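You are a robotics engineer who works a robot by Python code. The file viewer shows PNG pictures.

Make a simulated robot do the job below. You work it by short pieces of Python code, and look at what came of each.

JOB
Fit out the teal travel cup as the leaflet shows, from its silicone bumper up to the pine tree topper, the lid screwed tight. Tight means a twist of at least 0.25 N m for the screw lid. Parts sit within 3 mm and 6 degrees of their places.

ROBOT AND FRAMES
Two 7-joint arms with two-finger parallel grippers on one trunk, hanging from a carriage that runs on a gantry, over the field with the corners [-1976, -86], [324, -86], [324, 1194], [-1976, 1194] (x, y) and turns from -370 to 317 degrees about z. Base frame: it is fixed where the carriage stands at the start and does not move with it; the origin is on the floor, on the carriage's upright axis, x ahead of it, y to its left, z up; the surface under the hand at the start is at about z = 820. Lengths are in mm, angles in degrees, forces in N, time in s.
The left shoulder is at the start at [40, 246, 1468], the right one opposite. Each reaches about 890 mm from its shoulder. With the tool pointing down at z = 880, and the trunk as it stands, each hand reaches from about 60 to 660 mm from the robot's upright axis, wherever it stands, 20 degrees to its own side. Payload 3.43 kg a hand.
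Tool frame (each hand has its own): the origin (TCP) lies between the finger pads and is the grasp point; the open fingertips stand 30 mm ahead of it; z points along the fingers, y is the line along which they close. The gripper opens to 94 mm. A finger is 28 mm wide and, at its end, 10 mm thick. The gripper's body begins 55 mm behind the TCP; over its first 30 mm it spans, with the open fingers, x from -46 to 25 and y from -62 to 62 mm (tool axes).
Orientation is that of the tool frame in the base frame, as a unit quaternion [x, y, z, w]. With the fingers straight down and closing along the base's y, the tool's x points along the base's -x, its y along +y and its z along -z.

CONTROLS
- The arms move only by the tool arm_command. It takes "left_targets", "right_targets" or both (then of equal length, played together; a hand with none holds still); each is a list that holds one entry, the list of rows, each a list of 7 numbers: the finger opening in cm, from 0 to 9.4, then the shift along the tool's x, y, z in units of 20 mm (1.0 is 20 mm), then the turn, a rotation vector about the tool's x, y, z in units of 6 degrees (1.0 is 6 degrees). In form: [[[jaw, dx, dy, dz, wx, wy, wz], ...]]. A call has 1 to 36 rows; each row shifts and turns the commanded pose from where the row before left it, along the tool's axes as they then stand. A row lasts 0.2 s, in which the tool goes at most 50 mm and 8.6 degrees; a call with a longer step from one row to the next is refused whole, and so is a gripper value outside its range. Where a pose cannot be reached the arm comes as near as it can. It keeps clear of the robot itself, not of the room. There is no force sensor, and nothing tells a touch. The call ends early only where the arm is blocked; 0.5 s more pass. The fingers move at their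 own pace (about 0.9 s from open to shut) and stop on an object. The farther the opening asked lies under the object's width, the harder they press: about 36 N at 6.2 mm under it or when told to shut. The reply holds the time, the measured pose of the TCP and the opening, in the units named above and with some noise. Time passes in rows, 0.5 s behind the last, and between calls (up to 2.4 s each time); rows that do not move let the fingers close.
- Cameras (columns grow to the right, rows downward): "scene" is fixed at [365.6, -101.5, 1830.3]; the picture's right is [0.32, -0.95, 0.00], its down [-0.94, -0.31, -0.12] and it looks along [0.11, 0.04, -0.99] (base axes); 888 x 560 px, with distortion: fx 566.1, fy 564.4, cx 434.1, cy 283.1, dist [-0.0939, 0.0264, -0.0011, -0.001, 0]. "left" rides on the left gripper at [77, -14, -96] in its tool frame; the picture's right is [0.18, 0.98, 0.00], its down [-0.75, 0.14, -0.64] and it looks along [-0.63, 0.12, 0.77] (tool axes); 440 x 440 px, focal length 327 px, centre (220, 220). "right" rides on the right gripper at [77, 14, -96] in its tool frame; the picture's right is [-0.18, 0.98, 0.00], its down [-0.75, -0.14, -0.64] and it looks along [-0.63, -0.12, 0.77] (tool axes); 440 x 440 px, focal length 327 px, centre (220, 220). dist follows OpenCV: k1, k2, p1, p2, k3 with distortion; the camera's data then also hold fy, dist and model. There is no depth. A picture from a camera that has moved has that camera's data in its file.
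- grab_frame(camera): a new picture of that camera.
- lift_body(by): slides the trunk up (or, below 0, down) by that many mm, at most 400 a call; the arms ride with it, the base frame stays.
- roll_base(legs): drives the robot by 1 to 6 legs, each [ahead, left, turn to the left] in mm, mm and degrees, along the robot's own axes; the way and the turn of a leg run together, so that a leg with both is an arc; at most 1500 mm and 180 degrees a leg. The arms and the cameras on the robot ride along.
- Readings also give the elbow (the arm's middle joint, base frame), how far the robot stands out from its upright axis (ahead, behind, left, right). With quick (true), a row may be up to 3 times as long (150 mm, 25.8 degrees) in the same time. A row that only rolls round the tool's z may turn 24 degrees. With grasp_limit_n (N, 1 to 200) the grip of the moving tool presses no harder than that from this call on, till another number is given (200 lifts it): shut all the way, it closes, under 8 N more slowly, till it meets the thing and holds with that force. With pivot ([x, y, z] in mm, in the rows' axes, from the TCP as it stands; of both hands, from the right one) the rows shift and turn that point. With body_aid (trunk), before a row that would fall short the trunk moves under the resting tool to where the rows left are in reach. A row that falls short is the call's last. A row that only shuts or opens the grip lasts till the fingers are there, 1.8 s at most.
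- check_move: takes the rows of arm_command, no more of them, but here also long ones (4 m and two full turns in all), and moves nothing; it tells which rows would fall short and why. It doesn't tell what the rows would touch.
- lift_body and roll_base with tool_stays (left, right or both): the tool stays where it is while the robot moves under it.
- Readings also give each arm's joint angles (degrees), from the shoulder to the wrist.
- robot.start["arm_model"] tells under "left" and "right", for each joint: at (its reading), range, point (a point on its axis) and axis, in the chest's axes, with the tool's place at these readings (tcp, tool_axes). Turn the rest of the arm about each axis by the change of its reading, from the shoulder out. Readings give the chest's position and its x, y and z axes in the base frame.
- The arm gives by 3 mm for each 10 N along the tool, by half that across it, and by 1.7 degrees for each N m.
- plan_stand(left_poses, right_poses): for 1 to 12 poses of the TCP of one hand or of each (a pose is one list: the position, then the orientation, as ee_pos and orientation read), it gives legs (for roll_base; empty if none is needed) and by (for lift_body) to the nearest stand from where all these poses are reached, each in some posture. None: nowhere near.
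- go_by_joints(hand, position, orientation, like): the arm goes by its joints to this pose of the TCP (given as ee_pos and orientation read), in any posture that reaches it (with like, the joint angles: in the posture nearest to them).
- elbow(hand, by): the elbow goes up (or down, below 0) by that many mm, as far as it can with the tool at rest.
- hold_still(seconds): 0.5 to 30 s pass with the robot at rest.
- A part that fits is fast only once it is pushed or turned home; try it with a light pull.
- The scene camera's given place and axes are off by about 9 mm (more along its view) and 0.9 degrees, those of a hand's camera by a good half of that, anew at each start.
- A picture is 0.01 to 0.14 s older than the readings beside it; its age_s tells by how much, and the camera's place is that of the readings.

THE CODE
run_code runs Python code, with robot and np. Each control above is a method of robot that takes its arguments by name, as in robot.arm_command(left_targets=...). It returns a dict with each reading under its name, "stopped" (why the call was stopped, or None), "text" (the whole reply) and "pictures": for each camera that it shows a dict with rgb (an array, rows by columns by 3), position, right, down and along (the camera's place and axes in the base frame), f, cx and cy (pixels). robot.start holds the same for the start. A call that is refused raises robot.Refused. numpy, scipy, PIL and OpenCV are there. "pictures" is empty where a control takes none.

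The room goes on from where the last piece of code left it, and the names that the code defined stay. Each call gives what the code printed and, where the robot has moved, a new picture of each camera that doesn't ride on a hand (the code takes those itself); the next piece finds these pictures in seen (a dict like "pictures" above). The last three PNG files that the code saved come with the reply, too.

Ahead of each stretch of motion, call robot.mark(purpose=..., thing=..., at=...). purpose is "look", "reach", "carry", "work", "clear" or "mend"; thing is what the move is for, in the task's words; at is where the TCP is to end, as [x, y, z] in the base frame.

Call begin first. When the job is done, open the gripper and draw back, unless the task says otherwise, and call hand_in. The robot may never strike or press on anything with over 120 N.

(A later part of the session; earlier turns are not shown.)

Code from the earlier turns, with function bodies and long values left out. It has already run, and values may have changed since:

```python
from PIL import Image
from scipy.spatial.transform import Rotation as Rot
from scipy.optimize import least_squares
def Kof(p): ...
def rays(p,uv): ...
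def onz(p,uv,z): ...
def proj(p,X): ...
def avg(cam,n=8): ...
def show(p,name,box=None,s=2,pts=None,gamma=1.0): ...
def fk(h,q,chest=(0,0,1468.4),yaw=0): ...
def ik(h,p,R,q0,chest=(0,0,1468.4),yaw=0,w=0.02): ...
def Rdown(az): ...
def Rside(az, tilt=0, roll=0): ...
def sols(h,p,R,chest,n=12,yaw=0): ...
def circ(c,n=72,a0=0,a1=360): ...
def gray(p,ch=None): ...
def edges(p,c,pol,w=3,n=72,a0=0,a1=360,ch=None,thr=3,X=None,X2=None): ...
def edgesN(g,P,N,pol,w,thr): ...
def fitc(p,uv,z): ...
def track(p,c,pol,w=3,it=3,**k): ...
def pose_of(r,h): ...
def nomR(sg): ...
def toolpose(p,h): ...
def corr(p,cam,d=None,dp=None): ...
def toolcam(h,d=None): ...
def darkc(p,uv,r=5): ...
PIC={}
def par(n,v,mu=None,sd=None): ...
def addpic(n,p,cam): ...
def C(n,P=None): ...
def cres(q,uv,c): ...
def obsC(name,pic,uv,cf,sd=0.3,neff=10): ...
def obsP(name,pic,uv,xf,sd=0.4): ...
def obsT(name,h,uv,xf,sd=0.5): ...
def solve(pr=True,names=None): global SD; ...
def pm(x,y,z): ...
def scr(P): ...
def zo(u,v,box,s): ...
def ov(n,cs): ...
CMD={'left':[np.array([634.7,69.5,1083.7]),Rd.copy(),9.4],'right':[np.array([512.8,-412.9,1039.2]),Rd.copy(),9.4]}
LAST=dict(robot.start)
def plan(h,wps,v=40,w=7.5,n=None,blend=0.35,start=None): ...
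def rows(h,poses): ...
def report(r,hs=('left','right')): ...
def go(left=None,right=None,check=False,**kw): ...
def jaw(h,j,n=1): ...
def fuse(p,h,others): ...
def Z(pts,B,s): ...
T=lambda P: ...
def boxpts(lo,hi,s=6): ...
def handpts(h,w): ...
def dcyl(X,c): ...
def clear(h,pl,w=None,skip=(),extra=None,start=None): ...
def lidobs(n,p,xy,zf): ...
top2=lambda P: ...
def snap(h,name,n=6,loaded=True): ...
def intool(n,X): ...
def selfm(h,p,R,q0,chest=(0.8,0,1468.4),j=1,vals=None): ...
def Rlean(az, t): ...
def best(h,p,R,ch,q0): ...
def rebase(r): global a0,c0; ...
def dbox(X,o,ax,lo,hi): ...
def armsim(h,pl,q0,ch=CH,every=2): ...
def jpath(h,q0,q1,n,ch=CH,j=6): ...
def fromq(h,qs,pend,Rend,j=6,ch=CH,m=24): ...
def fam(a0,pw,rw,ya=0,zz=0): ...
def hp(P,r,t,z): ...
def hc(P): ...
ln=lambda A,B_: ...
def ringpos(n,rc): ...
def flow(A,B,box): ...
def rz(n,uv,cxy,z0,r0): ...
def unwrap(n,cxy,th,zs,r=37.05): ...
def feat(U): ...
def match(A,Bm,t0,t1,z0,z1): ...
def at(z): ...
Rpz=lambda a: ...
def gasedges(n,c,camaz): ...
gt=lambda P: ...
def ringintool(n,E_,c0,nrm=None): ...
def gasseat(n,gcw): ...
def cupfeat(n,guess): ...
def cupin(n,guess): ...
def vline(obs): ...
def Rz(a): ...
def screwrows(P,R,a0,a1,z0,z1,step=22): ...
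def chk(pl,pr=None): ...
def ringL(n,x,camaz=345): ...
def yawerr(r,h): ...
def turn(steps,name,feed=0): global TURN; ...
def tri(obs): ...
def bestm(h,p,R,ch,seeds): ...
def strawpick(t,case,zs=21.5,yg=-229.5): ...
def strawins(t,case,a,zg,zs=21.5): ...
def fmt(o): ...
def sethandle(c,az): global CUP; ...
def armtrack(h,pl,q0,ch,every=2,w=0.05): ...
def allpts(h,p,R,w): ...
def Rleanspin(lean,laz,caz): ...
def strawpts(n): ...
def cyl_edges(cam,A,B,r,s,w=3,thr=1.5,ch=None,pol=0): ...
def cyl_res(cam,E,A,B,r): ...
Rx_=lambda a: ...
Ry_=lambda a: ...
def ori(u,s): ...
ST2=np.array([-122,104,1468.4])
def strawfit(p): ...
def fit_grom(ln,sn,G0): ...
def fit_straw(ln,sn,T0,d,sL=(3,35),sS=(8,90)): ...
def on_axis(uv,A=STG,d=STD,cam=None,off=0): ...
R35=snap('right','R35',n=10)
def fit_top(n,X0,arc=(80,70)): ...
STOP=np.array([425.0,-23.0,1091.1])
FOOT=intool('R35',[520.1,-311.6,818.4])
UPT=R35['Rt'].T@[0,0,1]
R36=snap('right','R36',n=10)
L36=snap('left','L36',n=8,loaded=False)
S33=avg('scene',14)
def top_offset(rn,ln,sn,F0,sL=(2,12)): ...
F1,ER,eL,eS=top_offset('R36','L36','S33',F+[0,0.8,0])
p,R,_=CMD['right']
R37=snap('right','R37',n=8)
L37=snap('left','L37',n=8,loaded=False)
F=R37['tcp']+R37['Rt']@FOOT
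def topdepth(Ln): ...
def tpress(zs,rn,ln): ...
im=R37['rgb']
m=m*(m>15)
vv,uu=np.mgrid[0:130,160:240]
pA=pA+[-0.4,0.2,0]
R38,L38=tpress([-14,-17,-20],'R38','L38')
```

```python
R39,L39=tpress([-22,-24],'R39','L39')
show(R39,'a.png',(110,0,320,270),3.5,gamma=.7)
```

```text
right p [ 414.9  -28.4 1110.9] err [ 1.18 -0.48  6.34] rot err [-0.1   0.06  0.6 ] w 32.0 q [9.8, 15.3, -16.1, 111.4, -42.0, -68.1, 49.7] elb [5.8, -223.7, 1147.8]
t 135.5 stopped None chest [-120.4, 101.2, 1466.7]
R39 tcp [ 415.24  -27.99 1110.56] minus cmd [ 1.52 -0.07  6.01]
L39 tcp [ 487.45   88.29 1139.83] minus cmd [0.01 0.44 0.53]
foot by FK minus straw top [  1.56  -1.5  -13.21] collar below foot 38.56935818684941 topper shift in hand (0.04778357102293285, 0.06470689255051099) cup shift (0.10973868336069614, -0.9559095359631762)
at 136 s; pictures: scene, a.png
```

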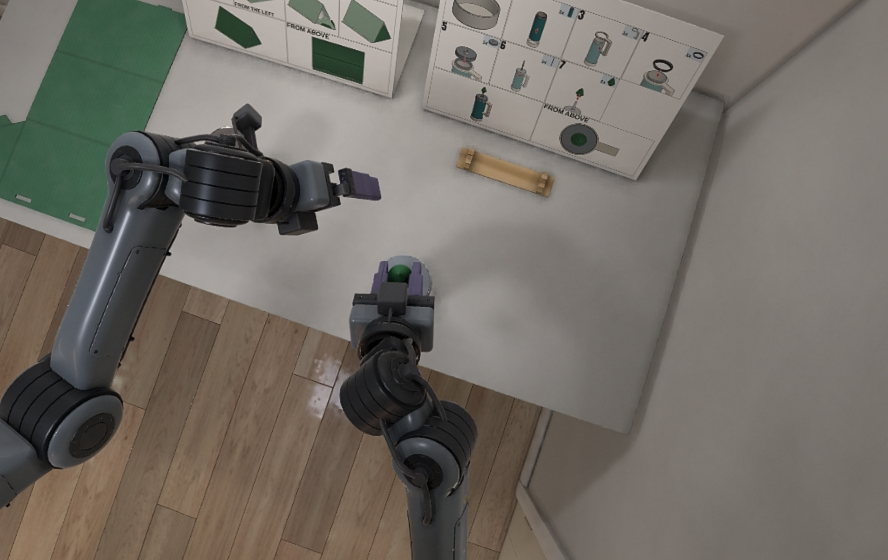

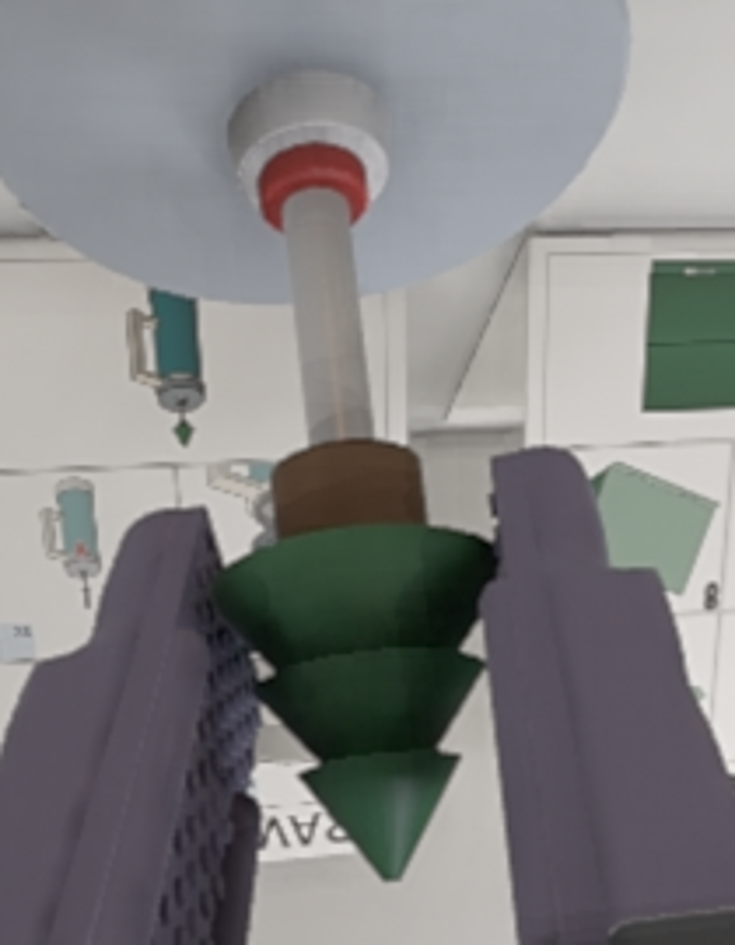

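```python
R40,L40=tpress([-20,-16],'R40','L40')
show(R40,'a.png',(110,0,320,270),3.5,gamma=.7)
print('bumper shift',flow(L36,L40,(110,70,200,160)))
show(L40,'b.png',(80,60,320,320),3.5)
```

```text
right p [ 415.1  -27.7 1116.7] err [1.38 0.22 4.14] rot err [-0.07  0.32  0.74] w 32.0 q [9.9, 13.7, -14.3, 111.7, -44.7, -69.3, 50.2] elb [9.8, -219.5, 1143.3]
t 136.2 stopped None chest [-120.5, 101.3, 1466.5]
R40 tcp [ 414.95  -27.66 1115.97] minus cmd [1.23 0.26 3.41]
L40 tcp [ 487.31   88.5  1139.69] minus cmd [-0.13  0.65  0.39]
foot by FK minus straw top [ 1.17 -1.13 -7.83] collar below foot 38.74358367575115 topper shift in hand (0.08185671479157719, 0.0007667818409728966) cup shift (0.6925794227670465, -0.0776310203044126)
bumper shift ((0.4718289939463389, 0.1342569740658135), 0.9861473349583002)
at 136 s; pictures: scene, a.png, b.png
```

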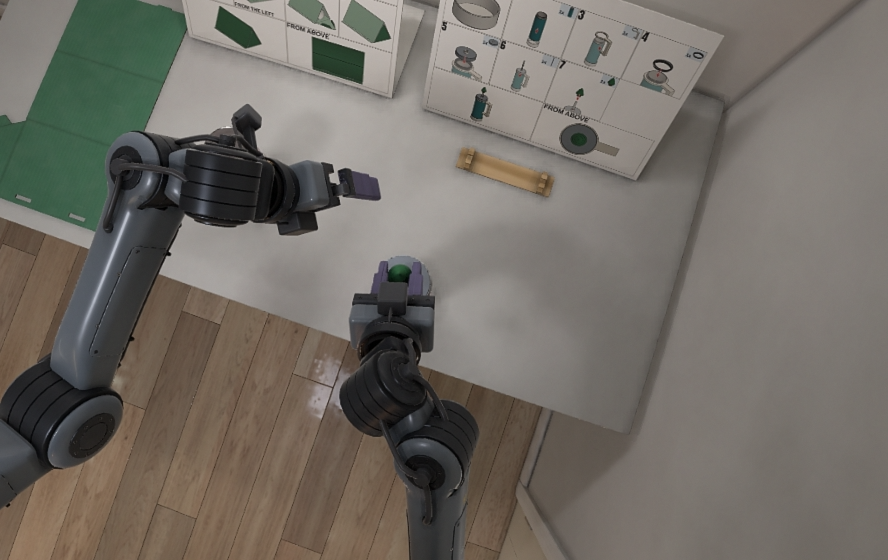

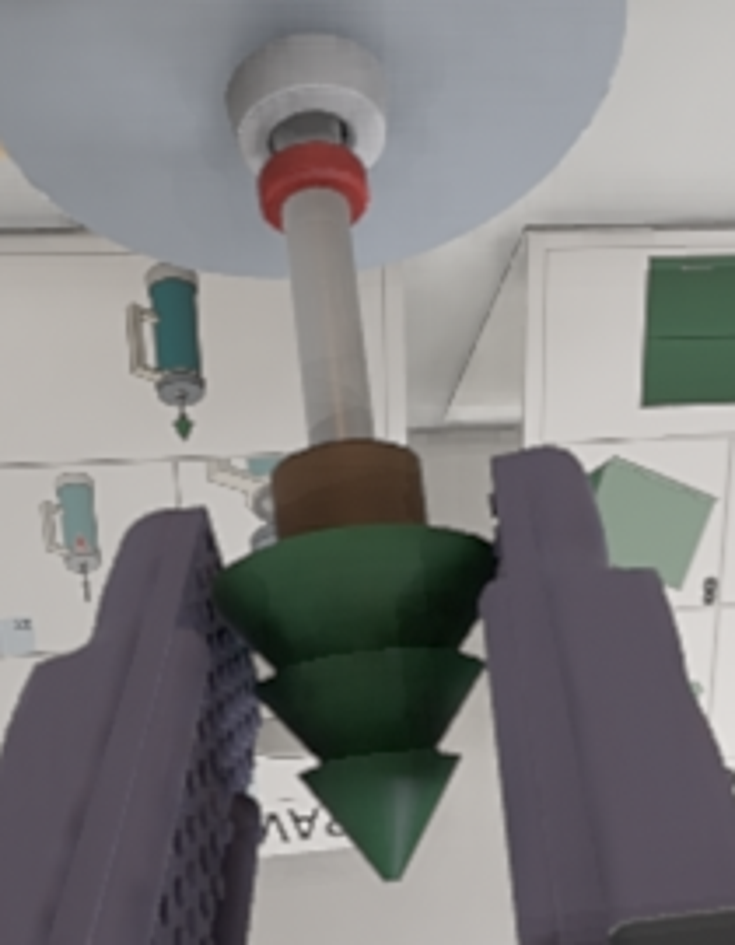

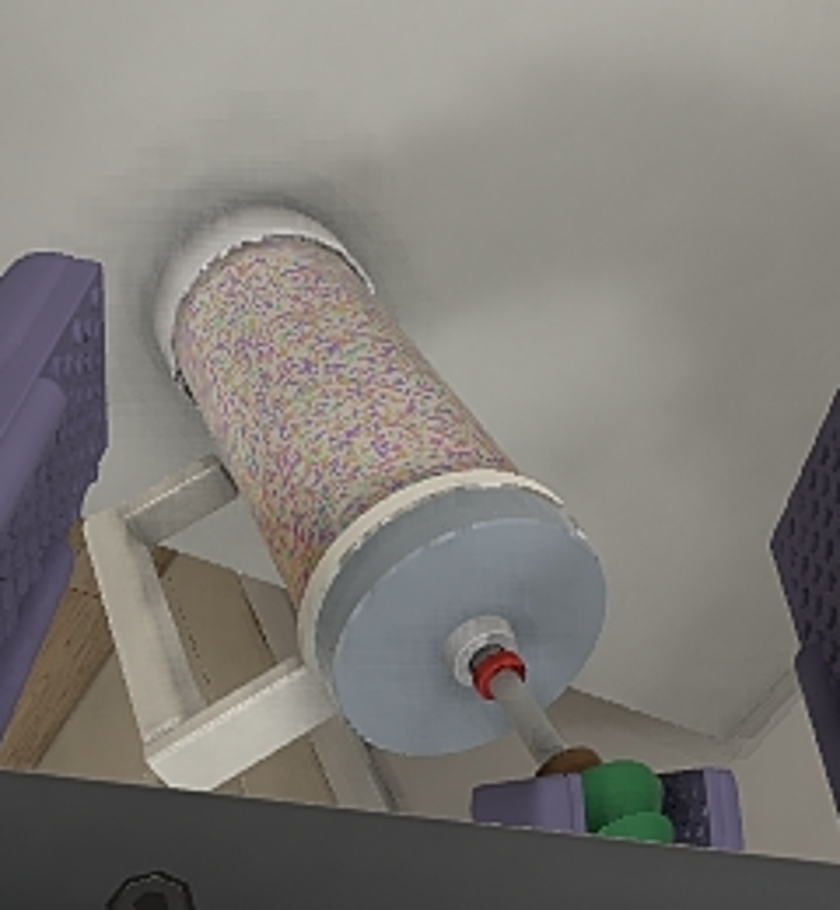

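```python
c=C('L34')
for nm,X in (('lid',np.array([426,-22,1034.])),('bumper',np.array([440,15,840.]))):
    print(nm,'px per mm x,y,z',[(proj(c,X+e)[0]-proj(c,X)[0]).round(2) for e in np.eye(3)])
for a,b in (('L32','L33'),('L32','L34'),('L32','L35'),('L36','L38'),('L36','L39'),('L36','L40')):
    A_,B_=PIC[a][0],PIC[b][0]
    print(a,b,'lid',np.round(flow(A_,B_,(165,190,260,232))[0],2),'body',np.round(flow(A_,B_,(140,135,205,195))[0],2),'room',np.round(flow(A_,B_,(320,60,440,200))[0],2))
im=np.hstack([PIC[n][0]['rgb'][105:185,115:205] for n in ('L32','L33','L34','L35')]).clip(0,255).astype(np.uint8); Image.fromarray(im).resize((1440,320),Image.BICUBIC).save('a.png')
```

```text
lid px per mm x,y,z [array([ 0.64, -0.83]), array([-0.79, -0.29]), array([0.44, 0.69])]
bumper px per mm x,y,z [array([ 0.41, -0.68]), array([-0.7 , -0.39]), array([0.19, 0.3 ])]
L32 L33 lid [-0.2   0.57] body [-0.15  0.03] room [-0.46  0.39]
L32 L34 lid [2.11 1.27] body [1.15 1.08] room [ 0.23 -0.15]
L32 L35 lid [0.11 1.77] body [0.27 1.52] room [ 0.05 -0.06]
L36 L38 lid [-0.06  0.61] body [-0.01  0.  ] room [-0.14  0.06]
L36 L39 lid [-0.75  0.4 ] body [-0.23 -0.19] room [-0.43 -0.06]
L36 L40 lid [0.24 0.61] body [-0.02  0.15] room [ 0.12 -0.05]
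at 136 s; pictures: a.png
```

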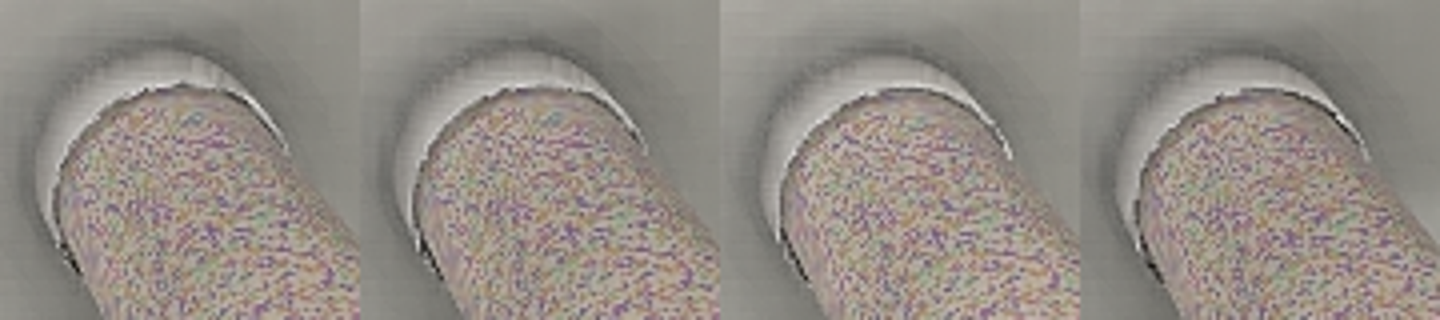

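```python
robot.mark(purpose='mend',thing='straw',at=R39['tcp'].tolist())
R41,L41=tpress([-10,-4,-4,-9,-15,-19,-22,-24.5,-26],'R41','L41')
show(R41,'a.png',(110,0,320,270),3.5,gamma=.7)
```

```text
right p [ 416.5  -27.  1110.6] err [2.78 0.92 8.04] rot err [ 0.   -0.18  0.75] w 32.0 q [9.9, 15.5, -16.5, 111.3, -41.3, -67.9, 49.4] elb [4.7, -228.2, 1151.1]
t 138.4 stopped None chest [-120.2, 101.1, 1466.8]
R41 tcp [ 416.44  -27.13 1110.38] minus cmd [2.71 0.79 7.82]
L41 tcp [ 487.59   88.26 1139.82] minus cmd [0.15 0.41 0.52]
foot by FK minus straw top [  2.81  -0.65 -13.38] collar below foot 38.80454121192533 topper shift in hand (0.03554403634520753, 0.37701348463312456) cup shift (-0.2676999680294898, -2.052525716448976)
at 138 s; pictures: scene, a.png
```

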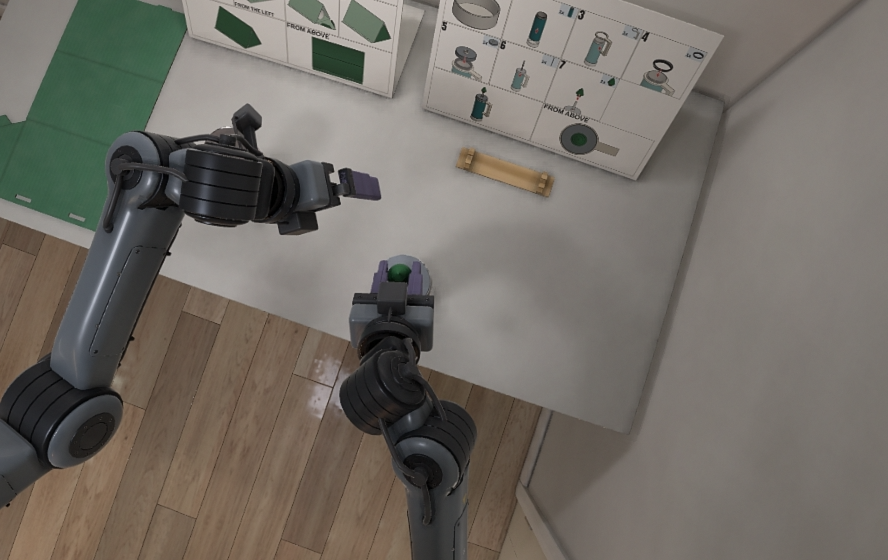

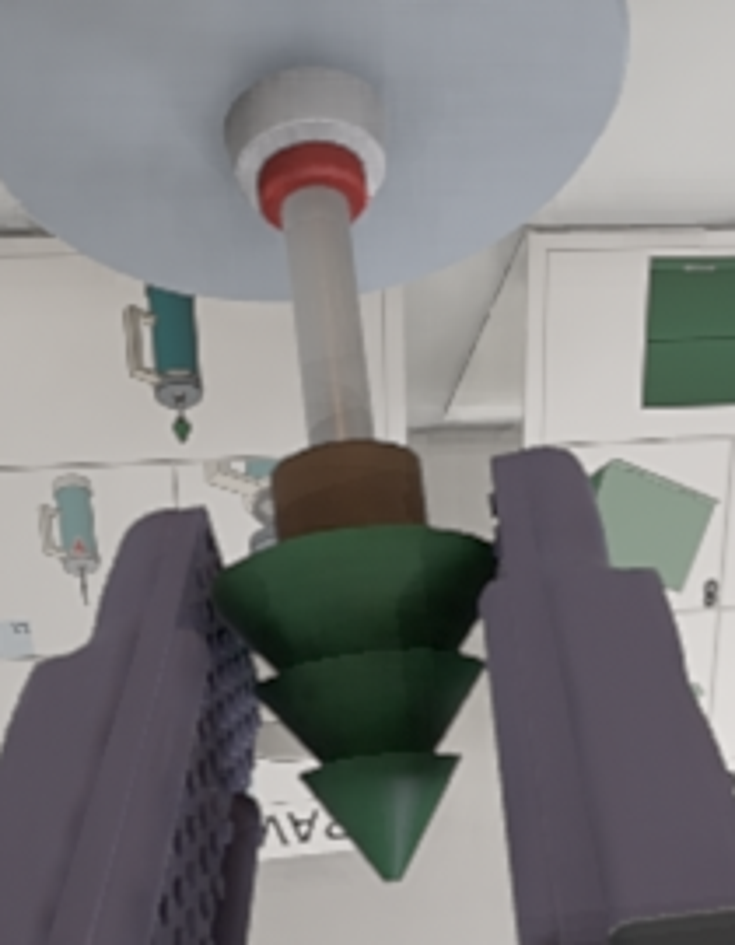

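```python
R42,L42=tpress([-23.5,-21.5,-20.2,-19],'R42','L42')
def gapinfo(Rp,Lp):
    print('grommet shift in right picture vs pressed',np.round(flow(R41,Rp,(165,5,235,42))[0],2),'lid edge',np.round(flow(R41,Rp,(215,45,290,95))[0],2),'| left: body',np.round(flow(L36,Lp,(140,135,205,195))[0],2),'room',np.round(flow(L36,Lp,(320,60,440,200))[0],2))
gapinfo(R42,L42); gapinfo(R41,L41)
im=np.hstack([p_['rgb'][5:95,155:245] for p_ in (R41,R42)]).clip(0,255).astype(np.uint8); Image.fromarray(im).resize((1440,720),Image.BICUBIC).save('a.png')
```

```text
right p [ 414.6  -26.9 1113.3] err [0.88 1.02 3.74] rot err [-0.28  0.29  0.66] w 32.0 q [9.9, 14.4, -15.2, 111.4, -43.3, -68.9, 49.7] elb [5.8, -220.4, 1143.9]
t 139.4 stopped None chest [-120.5, 101.3, 1466.5]
R42 tcp [ 414.84  -27.13 1112.43] minus cmd [1.11 0.79 2.87]
L42 tcp [ 487.31   88.43 1139.76] minus cmd [-0.13  0.58  0.46]
foot by FK minus straw top [  1.02  -0.65 -11.39] collar below foot 39.043869891611855 topper shift in hand (0.00038166834172415065, 0.4979845907487501) cup shift (0.6086483403372611, -0.06533654659015653)
grommet shift in right picture vs pressed [ 0.01 -3.86] lid edge [0.65 1.45] | left: body [-0.02 -0.02] room [-0.16  0.09]
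grommet shift in right picture vs pressed [-0. -0.] lid edge [0.5 0. ] | left: body [-0.28 -0.27] room [-0.4  0.1]
at 139 s; pictures: scene, a.png
```

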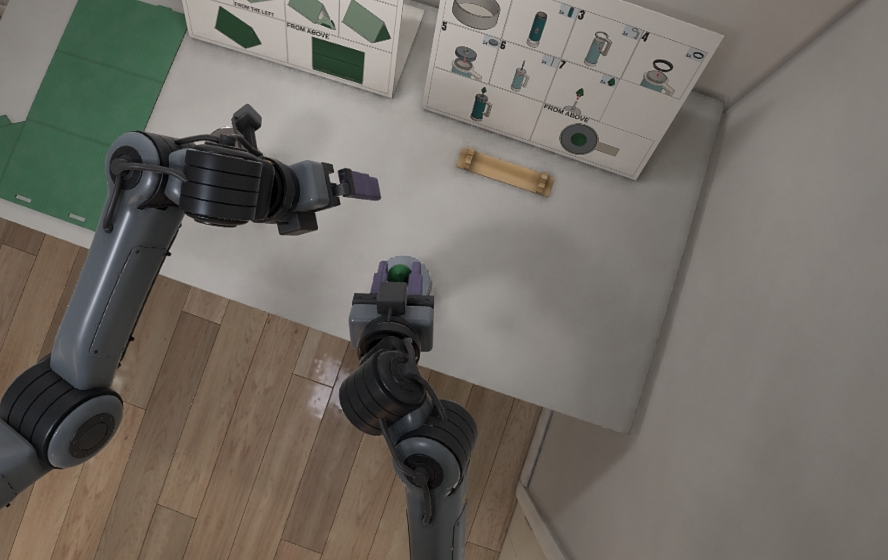

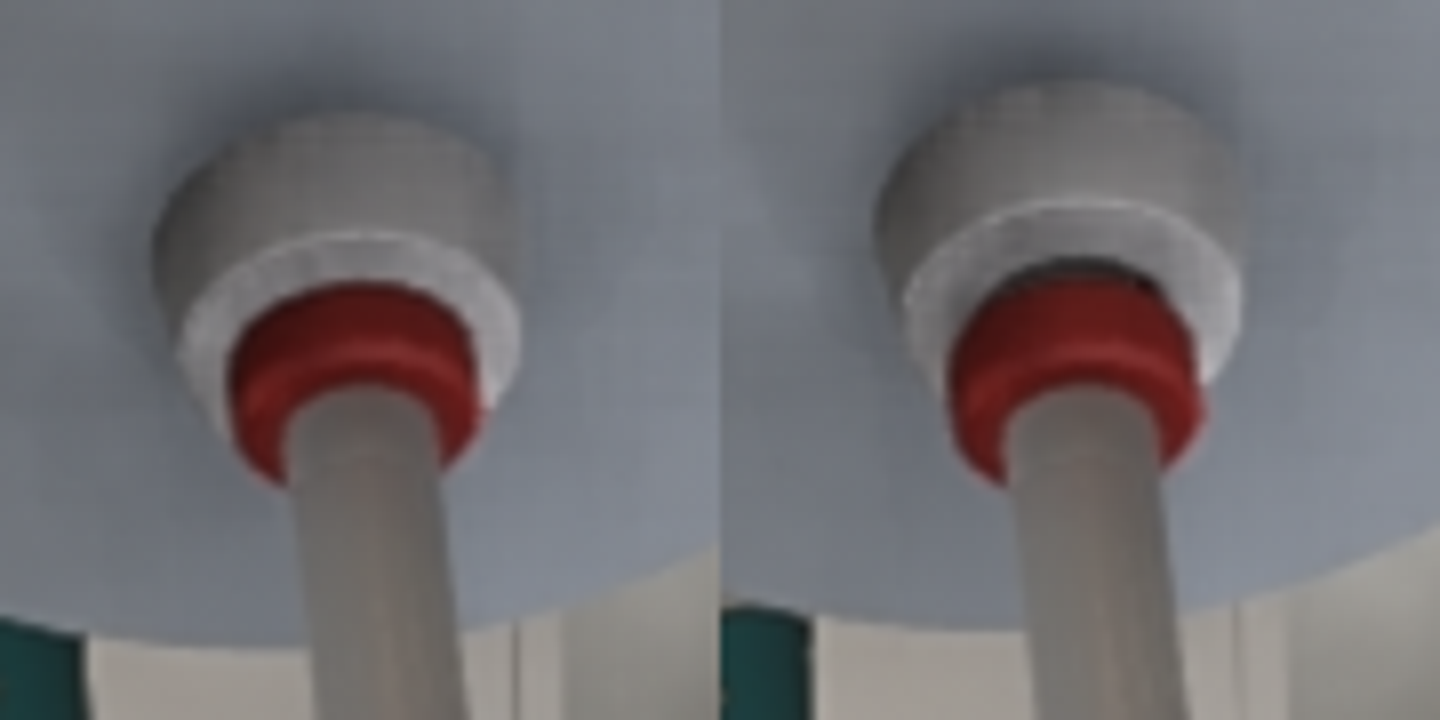

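```python
def straw_vs_hole(rn,ln,zc):
    cr,cl=C(rn),C(ln); out=[]
    for c,nm in ((cr,'right'),(cl,'left')):
        v=np.array([425,-23,1041.])-np.array(c['position']); az=np.degrees(np.arctan2(-v[1],-v[0])); hd=np.array([v[0],v[1],0]); hd/=np.linalg.norm(hd); lat=np.array([-hd[1],hd[0],0])
        X0=np.array([425.3,-23,0.]) if nm=='left' else np.array([*(PIC[rn][0]['tcp']+PIC[rn][0]['Rt']@FOOT)[:2],0])
        x=[0,0,4]
        for w in (3,1.5):
            E=cyl_edges(c,X0+lat*x[0]+[0,0,zc+12],X0+lat*x[1]+[0,0,zc+30],4,np.linspace(0,1,20),w=w,thr=.7)
            x=least_squares(lambda x:cyl_res(c,E,X0+lat*x[0]+[0,0,zc+12],X0+lat*x[1]+[0,0,zc+30],x[2]),x,loss='soft_l1',f_scale=.1).x
        y=[0,8.9]
        for w in (3,1.5):
            E2=cyl_edges(c,X0+lat*y[0]+[0,0,1035],X0+lat*y[0]+[0,0,1039.5],8.9,np.linspace(0,1,8),w=w,thr=.7)
            y=least_squares(lambda y:cyl_res(c,E2,X0+lat*y[0]+[0,0,1035],X0+lat*y[0]+[0,0,1039.5],y[1]),y,loss='soft_l1',f_scale=.1).x
        print(nm,'lat',lat.round(2),'straw',np.round(x,2),'grommet',np.round(y,2),'straw-grommet',round((x[0]+x[1])/2-y[0],2),'tilt deg',round(np.degrees((x[1]-x[0])/18),2))
for rn,ln,zc in (('R37','L37',1043),('R39','L39',1043),('R40','L40',1048),('R41','L41',1043),('R42','L42',1045)):
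    print(rn); straw_vs_hole(rn,ln,zc)
im=np.hstack([PIC[n][0]['rgb'][228:298,198:258] for n in ('L37','L40','L41','L42')]).clip(0,255).astype(np.uint8); Image.fromarray(im).resize((1440,420),Image.BICUBIC).save('a.png')
```

```text
R37
right lat [-0.18  0.98  0.  ] straw [-0.29 -0.25  3.96] grommet [-0.07  8.84] straw-grommet -0.2 tilt deg 0.12
left lat [ 0.89 -0.46  0.  ] straw [-0.16  0.12  3.91] grommet [0.87 8.38] straw-grommet -0.89 tilt deg 0.89
R39
right lat [-0.18  0.98  0.  ] straw [-0.26 -0.27  3.95] grommet [0.18 8.86] straw-grommet -0.45 tilt deg -0.04
left lat [ 0.89 -0.46  0.  ] straw [0.67 0.67 3.89] grommet [0.63 9.05] straw-grommet 0.04 tilt deg 0.01
R40
right lat [-0.18  0.98  0.  ] straw [-0.25 -0.24  3.96] grommet [0.46 8.92] straw-grommet -0.7 tilt deg 0.03
left lat [ 0.89 -0.46  0.  ] straw [0.46 0.64 3.96] grommet [0.64 8.69] straw-grommet -0.09 tilt deg 0.58
R41
right lat [-0.17  0.98  0.  ] straw [-0.32 -0.3   3.96] grommet [-0.18  8.86] straw-grommet -0.14 tilt deg 0.07
left lat [ 0.89 -0.46  0.  ] straw [0.35 0.87 3.58] grommet [0.75 9.11] straw-grommet -0.14 tilt deg 1.68
R42
right lat [-0.17  0.99  0.  ] straw [-0.32 -0.29  3.96] grommet [0.12 8.93] straw-grommet -0.42 tilt deg 0.09
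left lat [ 0.89 -0.46  0.  ] straw [-0.2   0.84  3.94] grommet [0.44 8.8 ] straw-grommet -0.12 tilt deg 3.32
at 139 s; pictures: a.png
```

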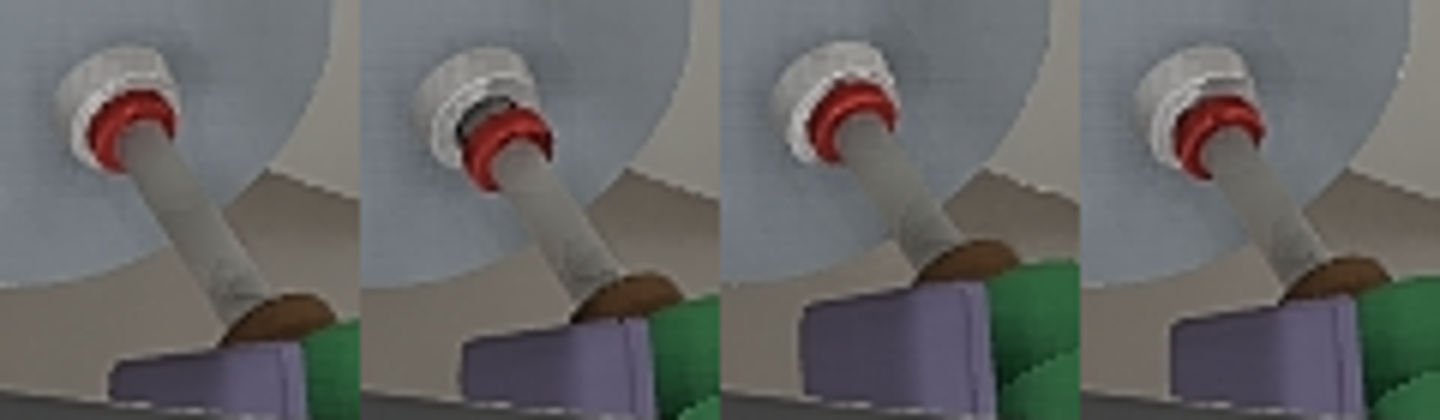

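```python
hd=np.array([np.cos(np.radians(16)),np.sin(np.radians(16)),0]); pA=pA+[-0.07,0.4,0]
def tmove(zs,rn,ln,z0=-20):
    r=go(right=[(pA+[0,0,z]-hd*0.28*max(0,z0-z),R,0) for z in zs])
    a=snap('right',rn,n=8); b=snap('left',ln,n=6,loaded=False)
    print('foot by FK minus straw top',a['tcp']+a['Rt']@FOOT-STOP,'topper shift in hand',np.round(flow(R35,a,(185,150,255,250))[0],2),'collar in left',np.round(flow(L36,b,(180,205,250,255))[0],2)); gapinfo(a,b); return a,b
robot.mark(purpose='mend',thing='straw',at=R39['tcp'].tolist())
R43,L43=tmove([-10,8,22,25,20,5,-9,-16,-19.5,-22,-24.2],'R43','L43')
im=np.hstack([p_['rgb'][5:95,155:245] for p_ in (R41,R43)]).clip(0,255).astype(np.uint8); Image.fromarray(im).resize((1440,720),Image.BICUBIC).save('a.png')
```

```text
right p [ 414.   -27.4 1110.3] err [1.48 0.44 5.94] rot err [-0.01 -0.08  0.75] w 32.0 q [9.8, 16.0, -16.8, 111.5, -41.5, -67.7, 50.1] elb [4.2, -229.8, 1148.7]
t 141.8 stopped None chest [-120.0, 101.5, 1468.0]
R43 tcp [ 414.14  -27.56 1110.44] minus cmd [1.62 0.28 6.08]
L43 tcp [ 487.56   88.29 1139.89] minus cmd [0.11 0.44 0.59]
foot by FK minus straw top [  0.55  -0.94 -13.29] topper shift in hand [-0.01  0.39] collar in left [-0.53 -0.  ]
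grommet shift in right picture vs pressed [-0.46  1.7 ] lid edge [-0.4   0.75] | left: body [-0.23  0.04] room [-0.46  0.09]
at 142 s; pictures: scene, a.png
```

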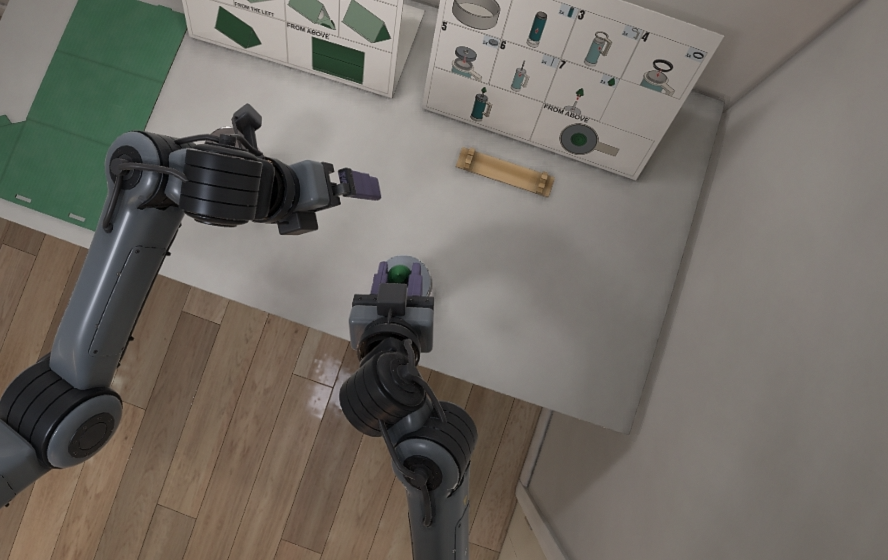

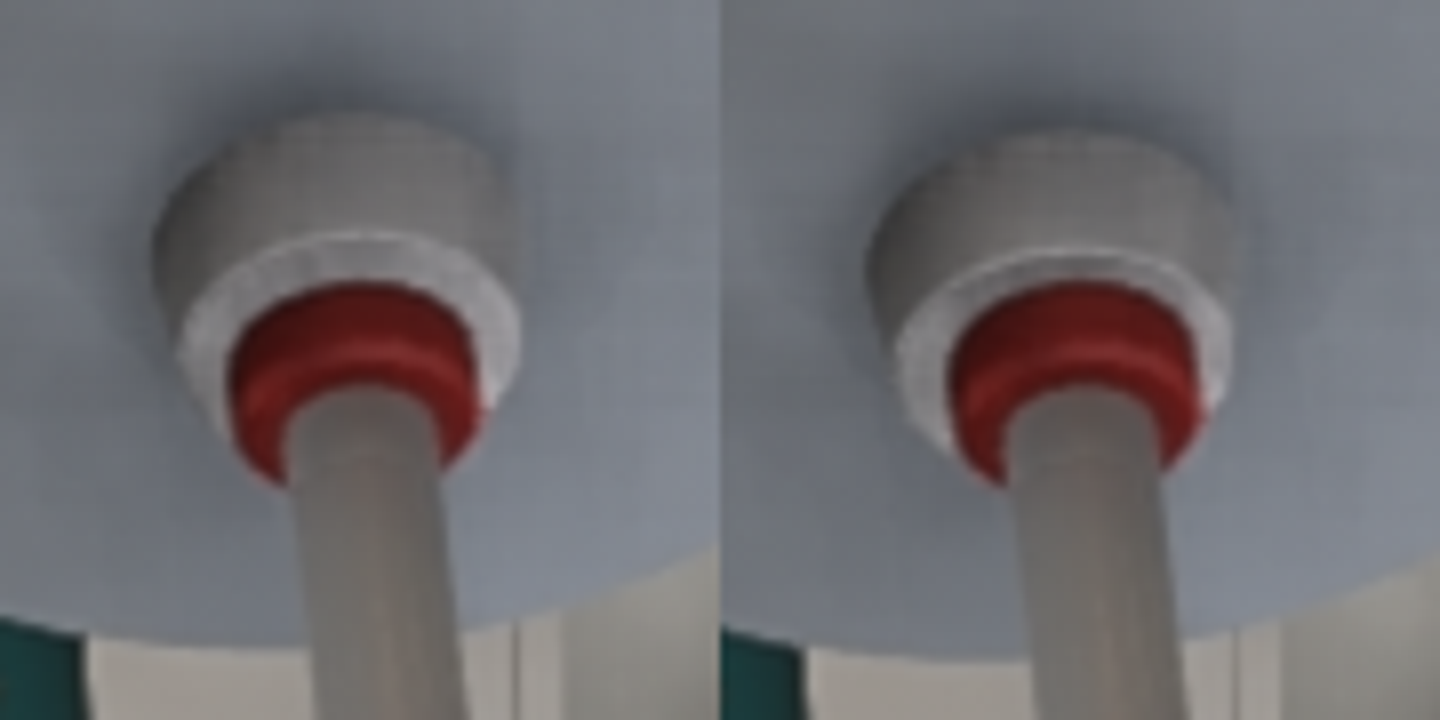

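```python
R44,L44=tmove([-22.5,-21,-20,-19.3,-18.7],'R44','L44')
print('grommet vs pressed',np.round(flow(R43,R44,(165,5,235,42))[0],2))
im=np.hstack([p_['rgb'][5:95,155:245] for p_ in (R43,R44)]).clip(0,255).astype(np.uint8); Image.fromarray(im).resize((1440,720),Image.BICUBIC).save('a.png')
```

```text
right p [ 414.8  -27.1 1114.7] err [1.15 0.42 4.84] rot err [-0.34  0.28  0.51] w 32.0 q [10.1, 14.8, -15.7, 111.4, -43.3, -68.7, 50.4] elb [7.9, -224.3, 1148.6]
t 143.0 stopped None chest [-120.2, 101.6, 1467.8]
R44 tcp [ 415.44  -27.39 1114.16] minus cmd [1.79 0.13 4.3 ]
L44 tcp [ 487.31   88.36 1139.76] minus cmd [-0.13  0.51  0.46]
foot by FK minus straw top [ 1.62 -0.92 -9.66] topper shift in hand [0.01 0.52] collar in left [0.13 0.49]
grommet shift in right picture vs pressed [-0.84 -4.09] lid edge [0.54 1.28] | left: body [-0.   -0.07] room [-0.18  0.05]
grommet vs pressed [-0.64 -5.8 ]
at 143 s; pictures: scene, a.png
```

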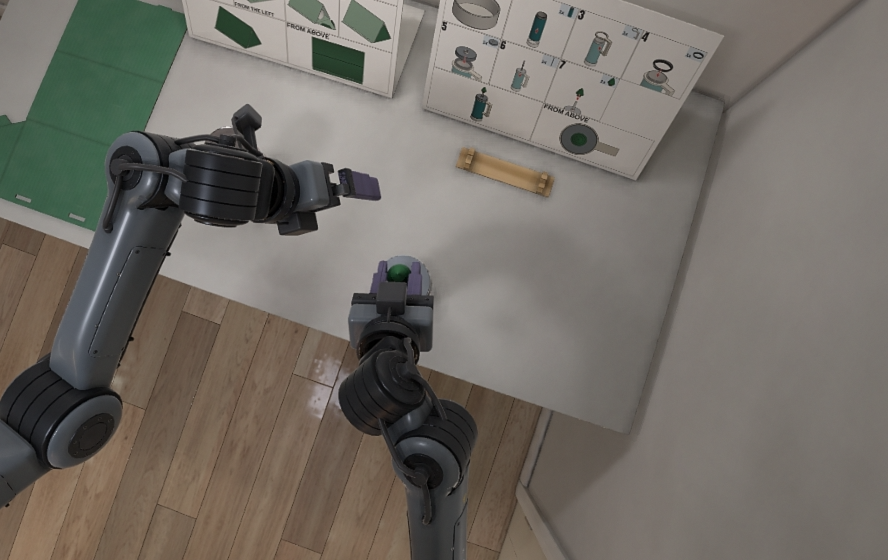

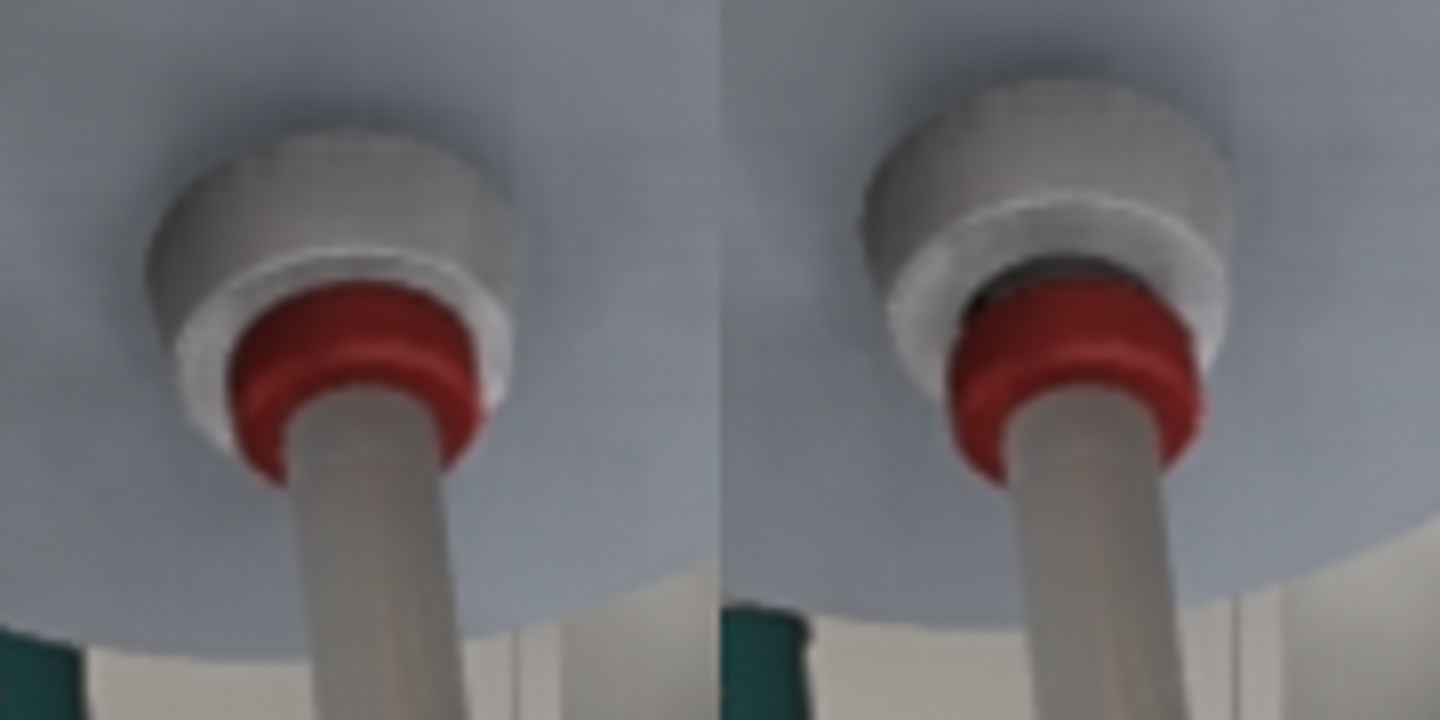

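```python
p,R,_=CMD['right']
print(LAST['right_joint angles'])
for spin in (0,-10,-20,10):
    FB=p+R@FOOT
    up=[]
    for z in np.arange(15,211,15):
        Rs=Rot.from_euler('z',spin*min(1,z/120),degrees=True).as_matrix()@R; up.append((FB+[0,0,z]-Rs@FOOT,Rs,0))
    print('spin',spin); armtrack('right',up,LAST['right_joint angles'],ST2,3); go(right=up,check=True)
```

```text
[10.1, 14.8, -15.7, 111.4, -43.3, -68.7, 50.4]
spin 0
0 [ 10.  13. -14. 112. -46. -70.  51.] elb [   6. -212. 1147.] j5 [ 257. -132. 1255.] j6 [ 291.  -63. 1266.] 0.0
3 [ 11.  -4.   1. 115. -62. -81.  47.] elb [  15. -122. 1143.] j5 [ 262. -130. 1285.] j6 [ 291.  -63. 1311.] 0.1
6 [ 15. -20.  11. 118. -65. -93.  34.] elb [  29.  -31. 1166.] j5 [ 259. -117. 1310.] j6 [ 291.  -63. 1356.] 0.0
9 [ 16. -22.   8. 122. -45. -99.  16.] elb [  36.  -19. 1174.] j5 [ 252.  -96. 1342.] j6 [ 291.  -63. 1401.] 0.0
12 [  21.  -22.    5.  124.  -34. -105.    9.] elb [  59.  -18. 1185.] j5 [ 255.  -85. 1381.] j6 [ 291.  -63. 1446.] 0.0
13 [  23.  -22.    4.  124.  -31. -108.    8.] elb [  69.  -17. 1190.] j5 [ 256.  -83. 1394.] j6 [ 291.  -63. 1461.] 0.0
14 every row is in reach
spin -10
0 [ 10.  14. -15. 113. -43. -71.  51.] elb [   6. -216. 1148.] j5 [ 255. -129. 1254.] j6 [ 291.  -60. 1266.] 0.0
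3 [ 11.   3.  -8. 116. -50. -82.  50.] elb [  14. -159. 1142.] j5 [ 256. -117. 1286.] j6 [ 289.  -51. 1311.] 0.0
6 [ 14.  -5.  -4. 119. -50. -92.  46.] elb [  28. -111. 1148.] j5 [ 256. -102. 1318.] j6 [ 287.  -42. 1356.] 0.0
9 [  17.  -12.   -1.  121.  -48. -100.   39.] elb [  46.  -70. 1161.] j5 [ 257.  -91. 1351.] j6 [ 287.  -39. 1401.] 0.0
12 [  22.  -18.    1.  123.  -46. -107.   33.] elb [  68.  -39. 1181.] j5 [ 260.  -83. 1387.] j6 [ 287.  -39. 1446.] 0.0
13 [  24.  -19.    2.  123.  -45. -110.   32.] elb [  77.  -31. 1189.] j5 [ 262.  -80. 1400.] j6 [ 287.  -39. 1461.] 0.0
14 every row is in reach
spin -20
0 [ 10.  15. -16. 113. -41. -71.  52.] elb [   7. -221. 1150.] j5 [ 254. -125. 1254.] j6 [ 290.  -57. 1266.] 0.0
3 [ 13.  10. -15. 117. -41. -83.  54.] elb [  20. -190. 1147.] j5 [ 253. -105. 1287.] j6 [ 287.  -39. 1311.] 0.0
6 [ 17.   6. -16. 119. -38. -94.  56.] elb [  43. -169. 1153.] j5 [ 256.  -85. 1323.] j6 [ 286.  -21. 1356.] 0.0
9 [  20.    0.  -14.  121.  -37. -102.   52.] elb [  63. -137. 1161.] j5 [ 259.  -73. 1357.] j6 [ 286.  -15. 1401.] 0.0
12 [  24.   -5.  -11.  122.  -35. -109.   46.] elb [  84. -106. 1174.] j5 [ 262.  -66. 1393.] j6 [ 286.  -15. 1446.] 0.0
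13 [  26.   -7.  -11.  122.  -35. -111.   44.] elb [  92.  -97. 1180.] j5 [ 263.  -64. 1405.] j6 [ 286.  -15. 1461.] 0.0
14 every row is in reach
spin 10
0 [ 10.  12. -12. 112. -48. -70.  51.] elb [   6. -209. 1147.] j5 [ 259. -135. 1256.] j6 [ 292.  -66. 1266.] 0.0
3 [ 14. -11.  10. 113. -79. -82.  49.] elb [  30.  -85. 1152.] j5 [ 274. -145. 1286.] j6 [ 295.  -74. 1311.] 0.1
6 [ 10. -22.   5. 120. -17. -92. -17.] elb [   2.  -18. 1163.] j5 [ 240.  -84. 1304.] j6 [ 299.  -82. 1356.] 0.2
9 [ 15. -22.   3. 122. -10. -99. -22.] elb [  29.  -19. 1171.] j5 [ 247.  -79. 1344.] j6 [ 300.  -85. 1401.] 0.0
12 [  21.  -21.    3.  123.   -9. -106.  -20.] elb [  59.  -20. 1184.] j5 [ 255.  -78. 1383.] j6 [ 300.  -85. 1446.] 0.0
13 [  23.  -21.    2.  124.   -9. -108.  -20.] elb [  70.  -21. 1189.] j5 [ 257.  -78. 1396.] j6 [ 300.  -85. 1461.] 0.0
14 every row is in reach
at 143 s; pictures: scene
```

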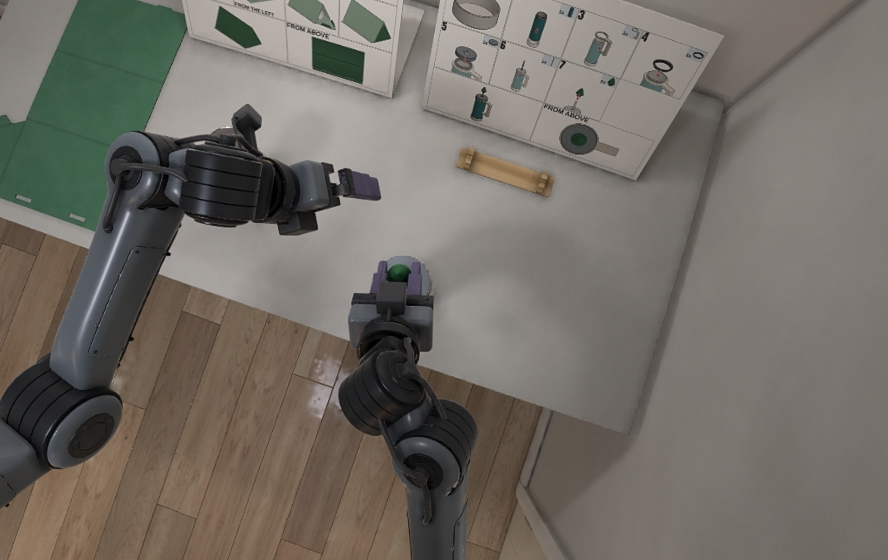

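```python
FB=p+R@FOOT; R_low=R.copy()
def uppose(z,dxy=(0,0)):
    Rs=Rot.from_euler('z',-20*min(1,max(0,z)/100),degrees=True).as_matrix()@R_low; return (FB+[dxy[0],dxy[1],z]-Rs@FOOT,Rs,0)
zs=[5,15,30,47,65,83,101,119,137,155,172,186,195,200]
up=[uppose(z) for z in zs]; clear('right',up,w=32,skip=('straw',))
robot.mark(purpose='mend',thing='straw',at=up[-1][0].tolist())
r=go(right=up)
R45=snap('right','R45',n=8); L45=snap('left','L45',n=10,loaded=False); S34=avg('scene',10); addpic('S34',S34,'scene')
F=R45['tcp']+R45['Rt']@FOOT; dS=-R45['Rt']@UPT; tipP=F+dS*(244.5-13); print('tip by FK',tipP,dS*100,'topper shift in hand',np.round(flow(R35,R45,(185,150,255,250))[0],2))
show(L45,'a.png',(200,225,270,305),11,pts=[proj(C('L45'),[tipP-dS*s for s in range(0,40,5)])]); show(R45,'b.png',(110,0,320,270),3,gamma=.7)
```

```text
{('fing', 'lefthand'): (33.8, 7), ('body', 'lefthand'): (28.2, 6)}
right p [ 415.3  -23.  1314.3] err [2.15 0.42 4.44] rot err [-0.12  0.28  0.51] w 32.0 q [25.5, -7.7, -9.9, 121.6, -37.0, -111.1, 45.3] elb [92.2, -93.3, 1179.9]
t 146.3 stopped None chest [-120.9, 100.2, 1466.2]
R45 tcp [ 415.45  -22.97 1313.16] minus cmd [2.29 0.45 3.3 ]
L45 tcp [ 487.28   88.43 1139.62] minus cmd [-0.17  0.58  0.32]
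tip by FK [ 426.67  -23.89 1048.93] [  -0.2    -0.12 -100.  ] topper shift in hand [0.12 0.38]
at 146 s; pictures: scene, a.png, b.png
```

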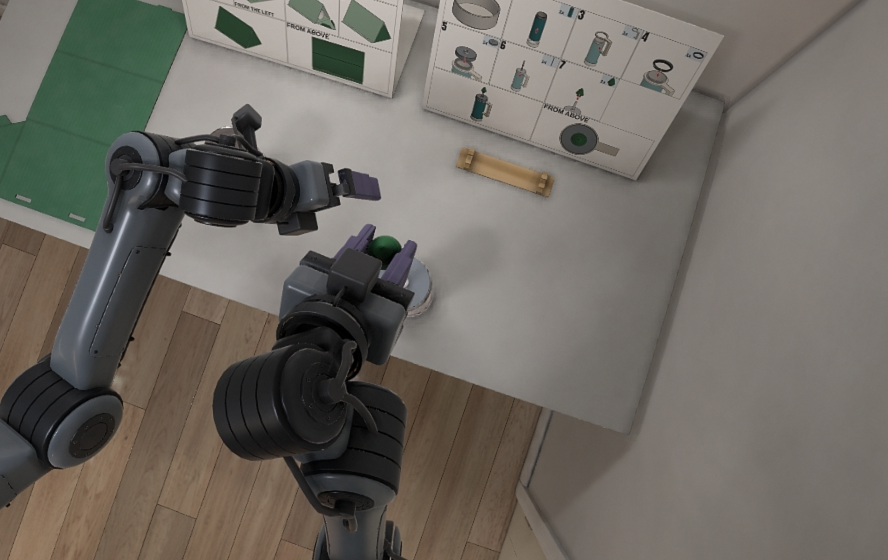

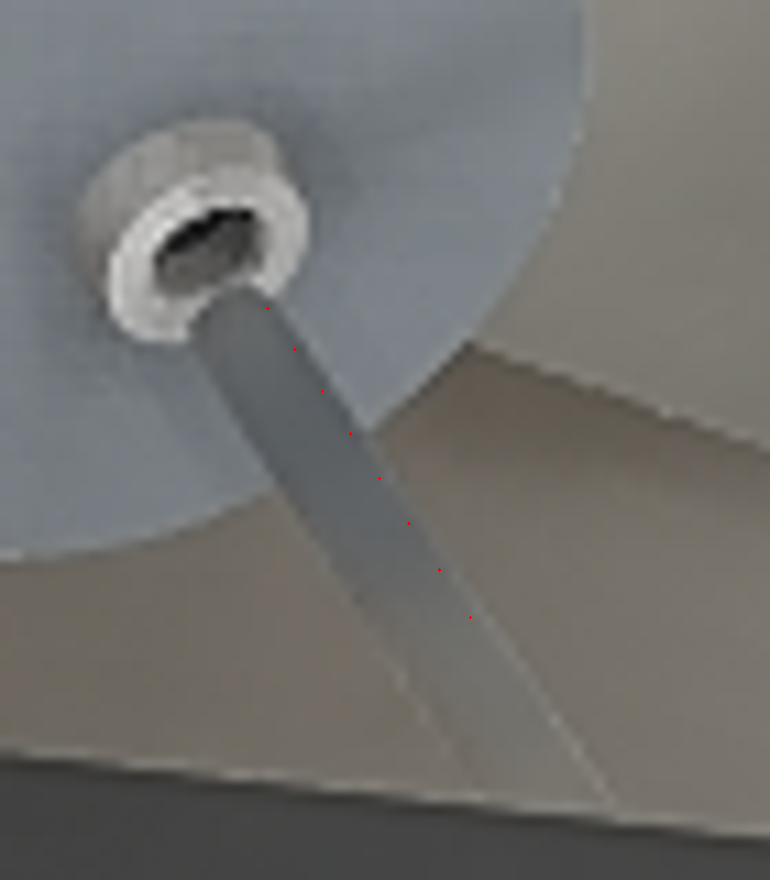

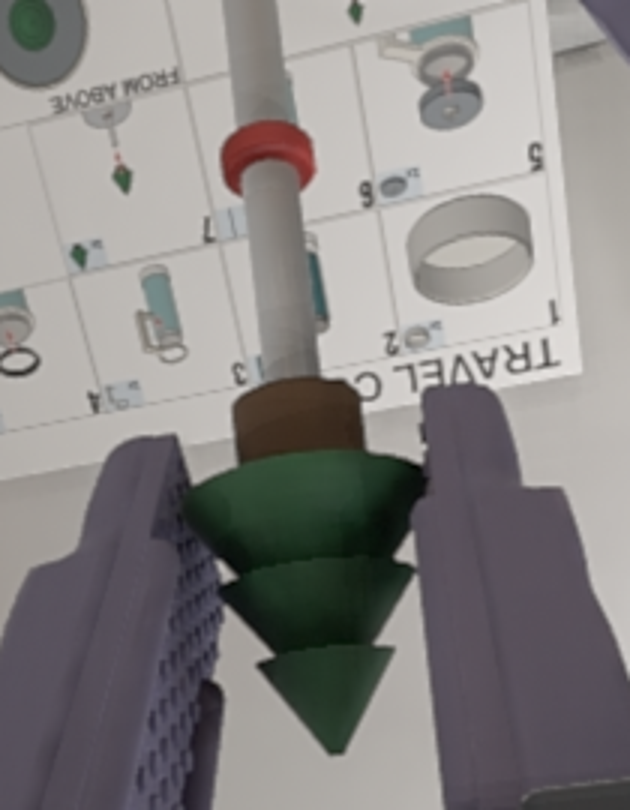

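```python
def tip_left(ln,ztip,T0,zg=1040.9):
    cl=C(ln); g_,e1,_=track(cl,np.array([425,-23,zg,8.9]),-1,w=2)
    v=g_[:3]-np.array(cl['position']); az=np.degrees(np.arctan2(-v[1],-v[0]))
    e1=np.vstack([edges(cl,g_,-1,1.5,n=50,a0=az-130,a1=az+130)]); g_=np.r_[least_squares(lambda x:cres(cl,e1,[*x,zg,8.95]),g_[:2],loss='soft_l1',f_scale=.3).x,zg]
    T=np.array([*T0[:2],ztip])
    for w in (3.5,1.5):
        EL=cyl_edges(cl,T+[0,0,6],T+[0,0,42],4,np.linspace(0,1,25),w=w,thr=1.0); K=edges(cl,[*T,3.8],1,min(w,2),n=13,a0=az-65,a1=az+65,thr=1.0)
        x=least_squares(lambda x:np.r_[cyl_res(cl,EL,[*x,ztip],[*x,ztip+50],4),cres(cl,K,[*x,ztip,3.8])],T[:2],loss='soft_l1',f_scale=.3).x; T=np.array([*x,ztip])
    return T,g_,EL+[K,e1]
T,g_,E=tip_left('L45',1048.9,[424.5,-23]); print(T,g_,T-g_)
show(L45,'a.png',(200,225,270,305),11,pts=E+ov('L45',[(*T,3.8)]))
# same way on the first insertion, for comparison
T_,g2_,_=tip_left('L29',1064.0,[430,-23]); print('first time',T_-g2_,'(two cameras gave 4.16,-1.37,24.3)')
cs=C('S34'); c_,e,rr=track(cs,np.array([*F[:2],F[2]+13.2,16.85]),1,w=2,a0=-50,a1=50); e=edges(cs,[*F[:2],F[2]+13.2,16.85],1,2,n=30,a0=-50,a1=50); print('topper by scene',least_squares(lambda x:cres(cs,e,[*x,F[2]+13.2,16.85]),F[:2]).x,'FK',F)
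```

```text
[ 424.38  -22.01 1048.9 ] [ 425.12  -23.04 1040.9 ] [-0.74  1.03  8.  ]
first time [ 3.62 -2.65 23.1 ] (two cameras gave 4.16,-1.37,24.3)
topper by scene [427.12 -21.22] FK [ 427.12  -23.61 1280.43]
at 146 s; pictures: a.png
```

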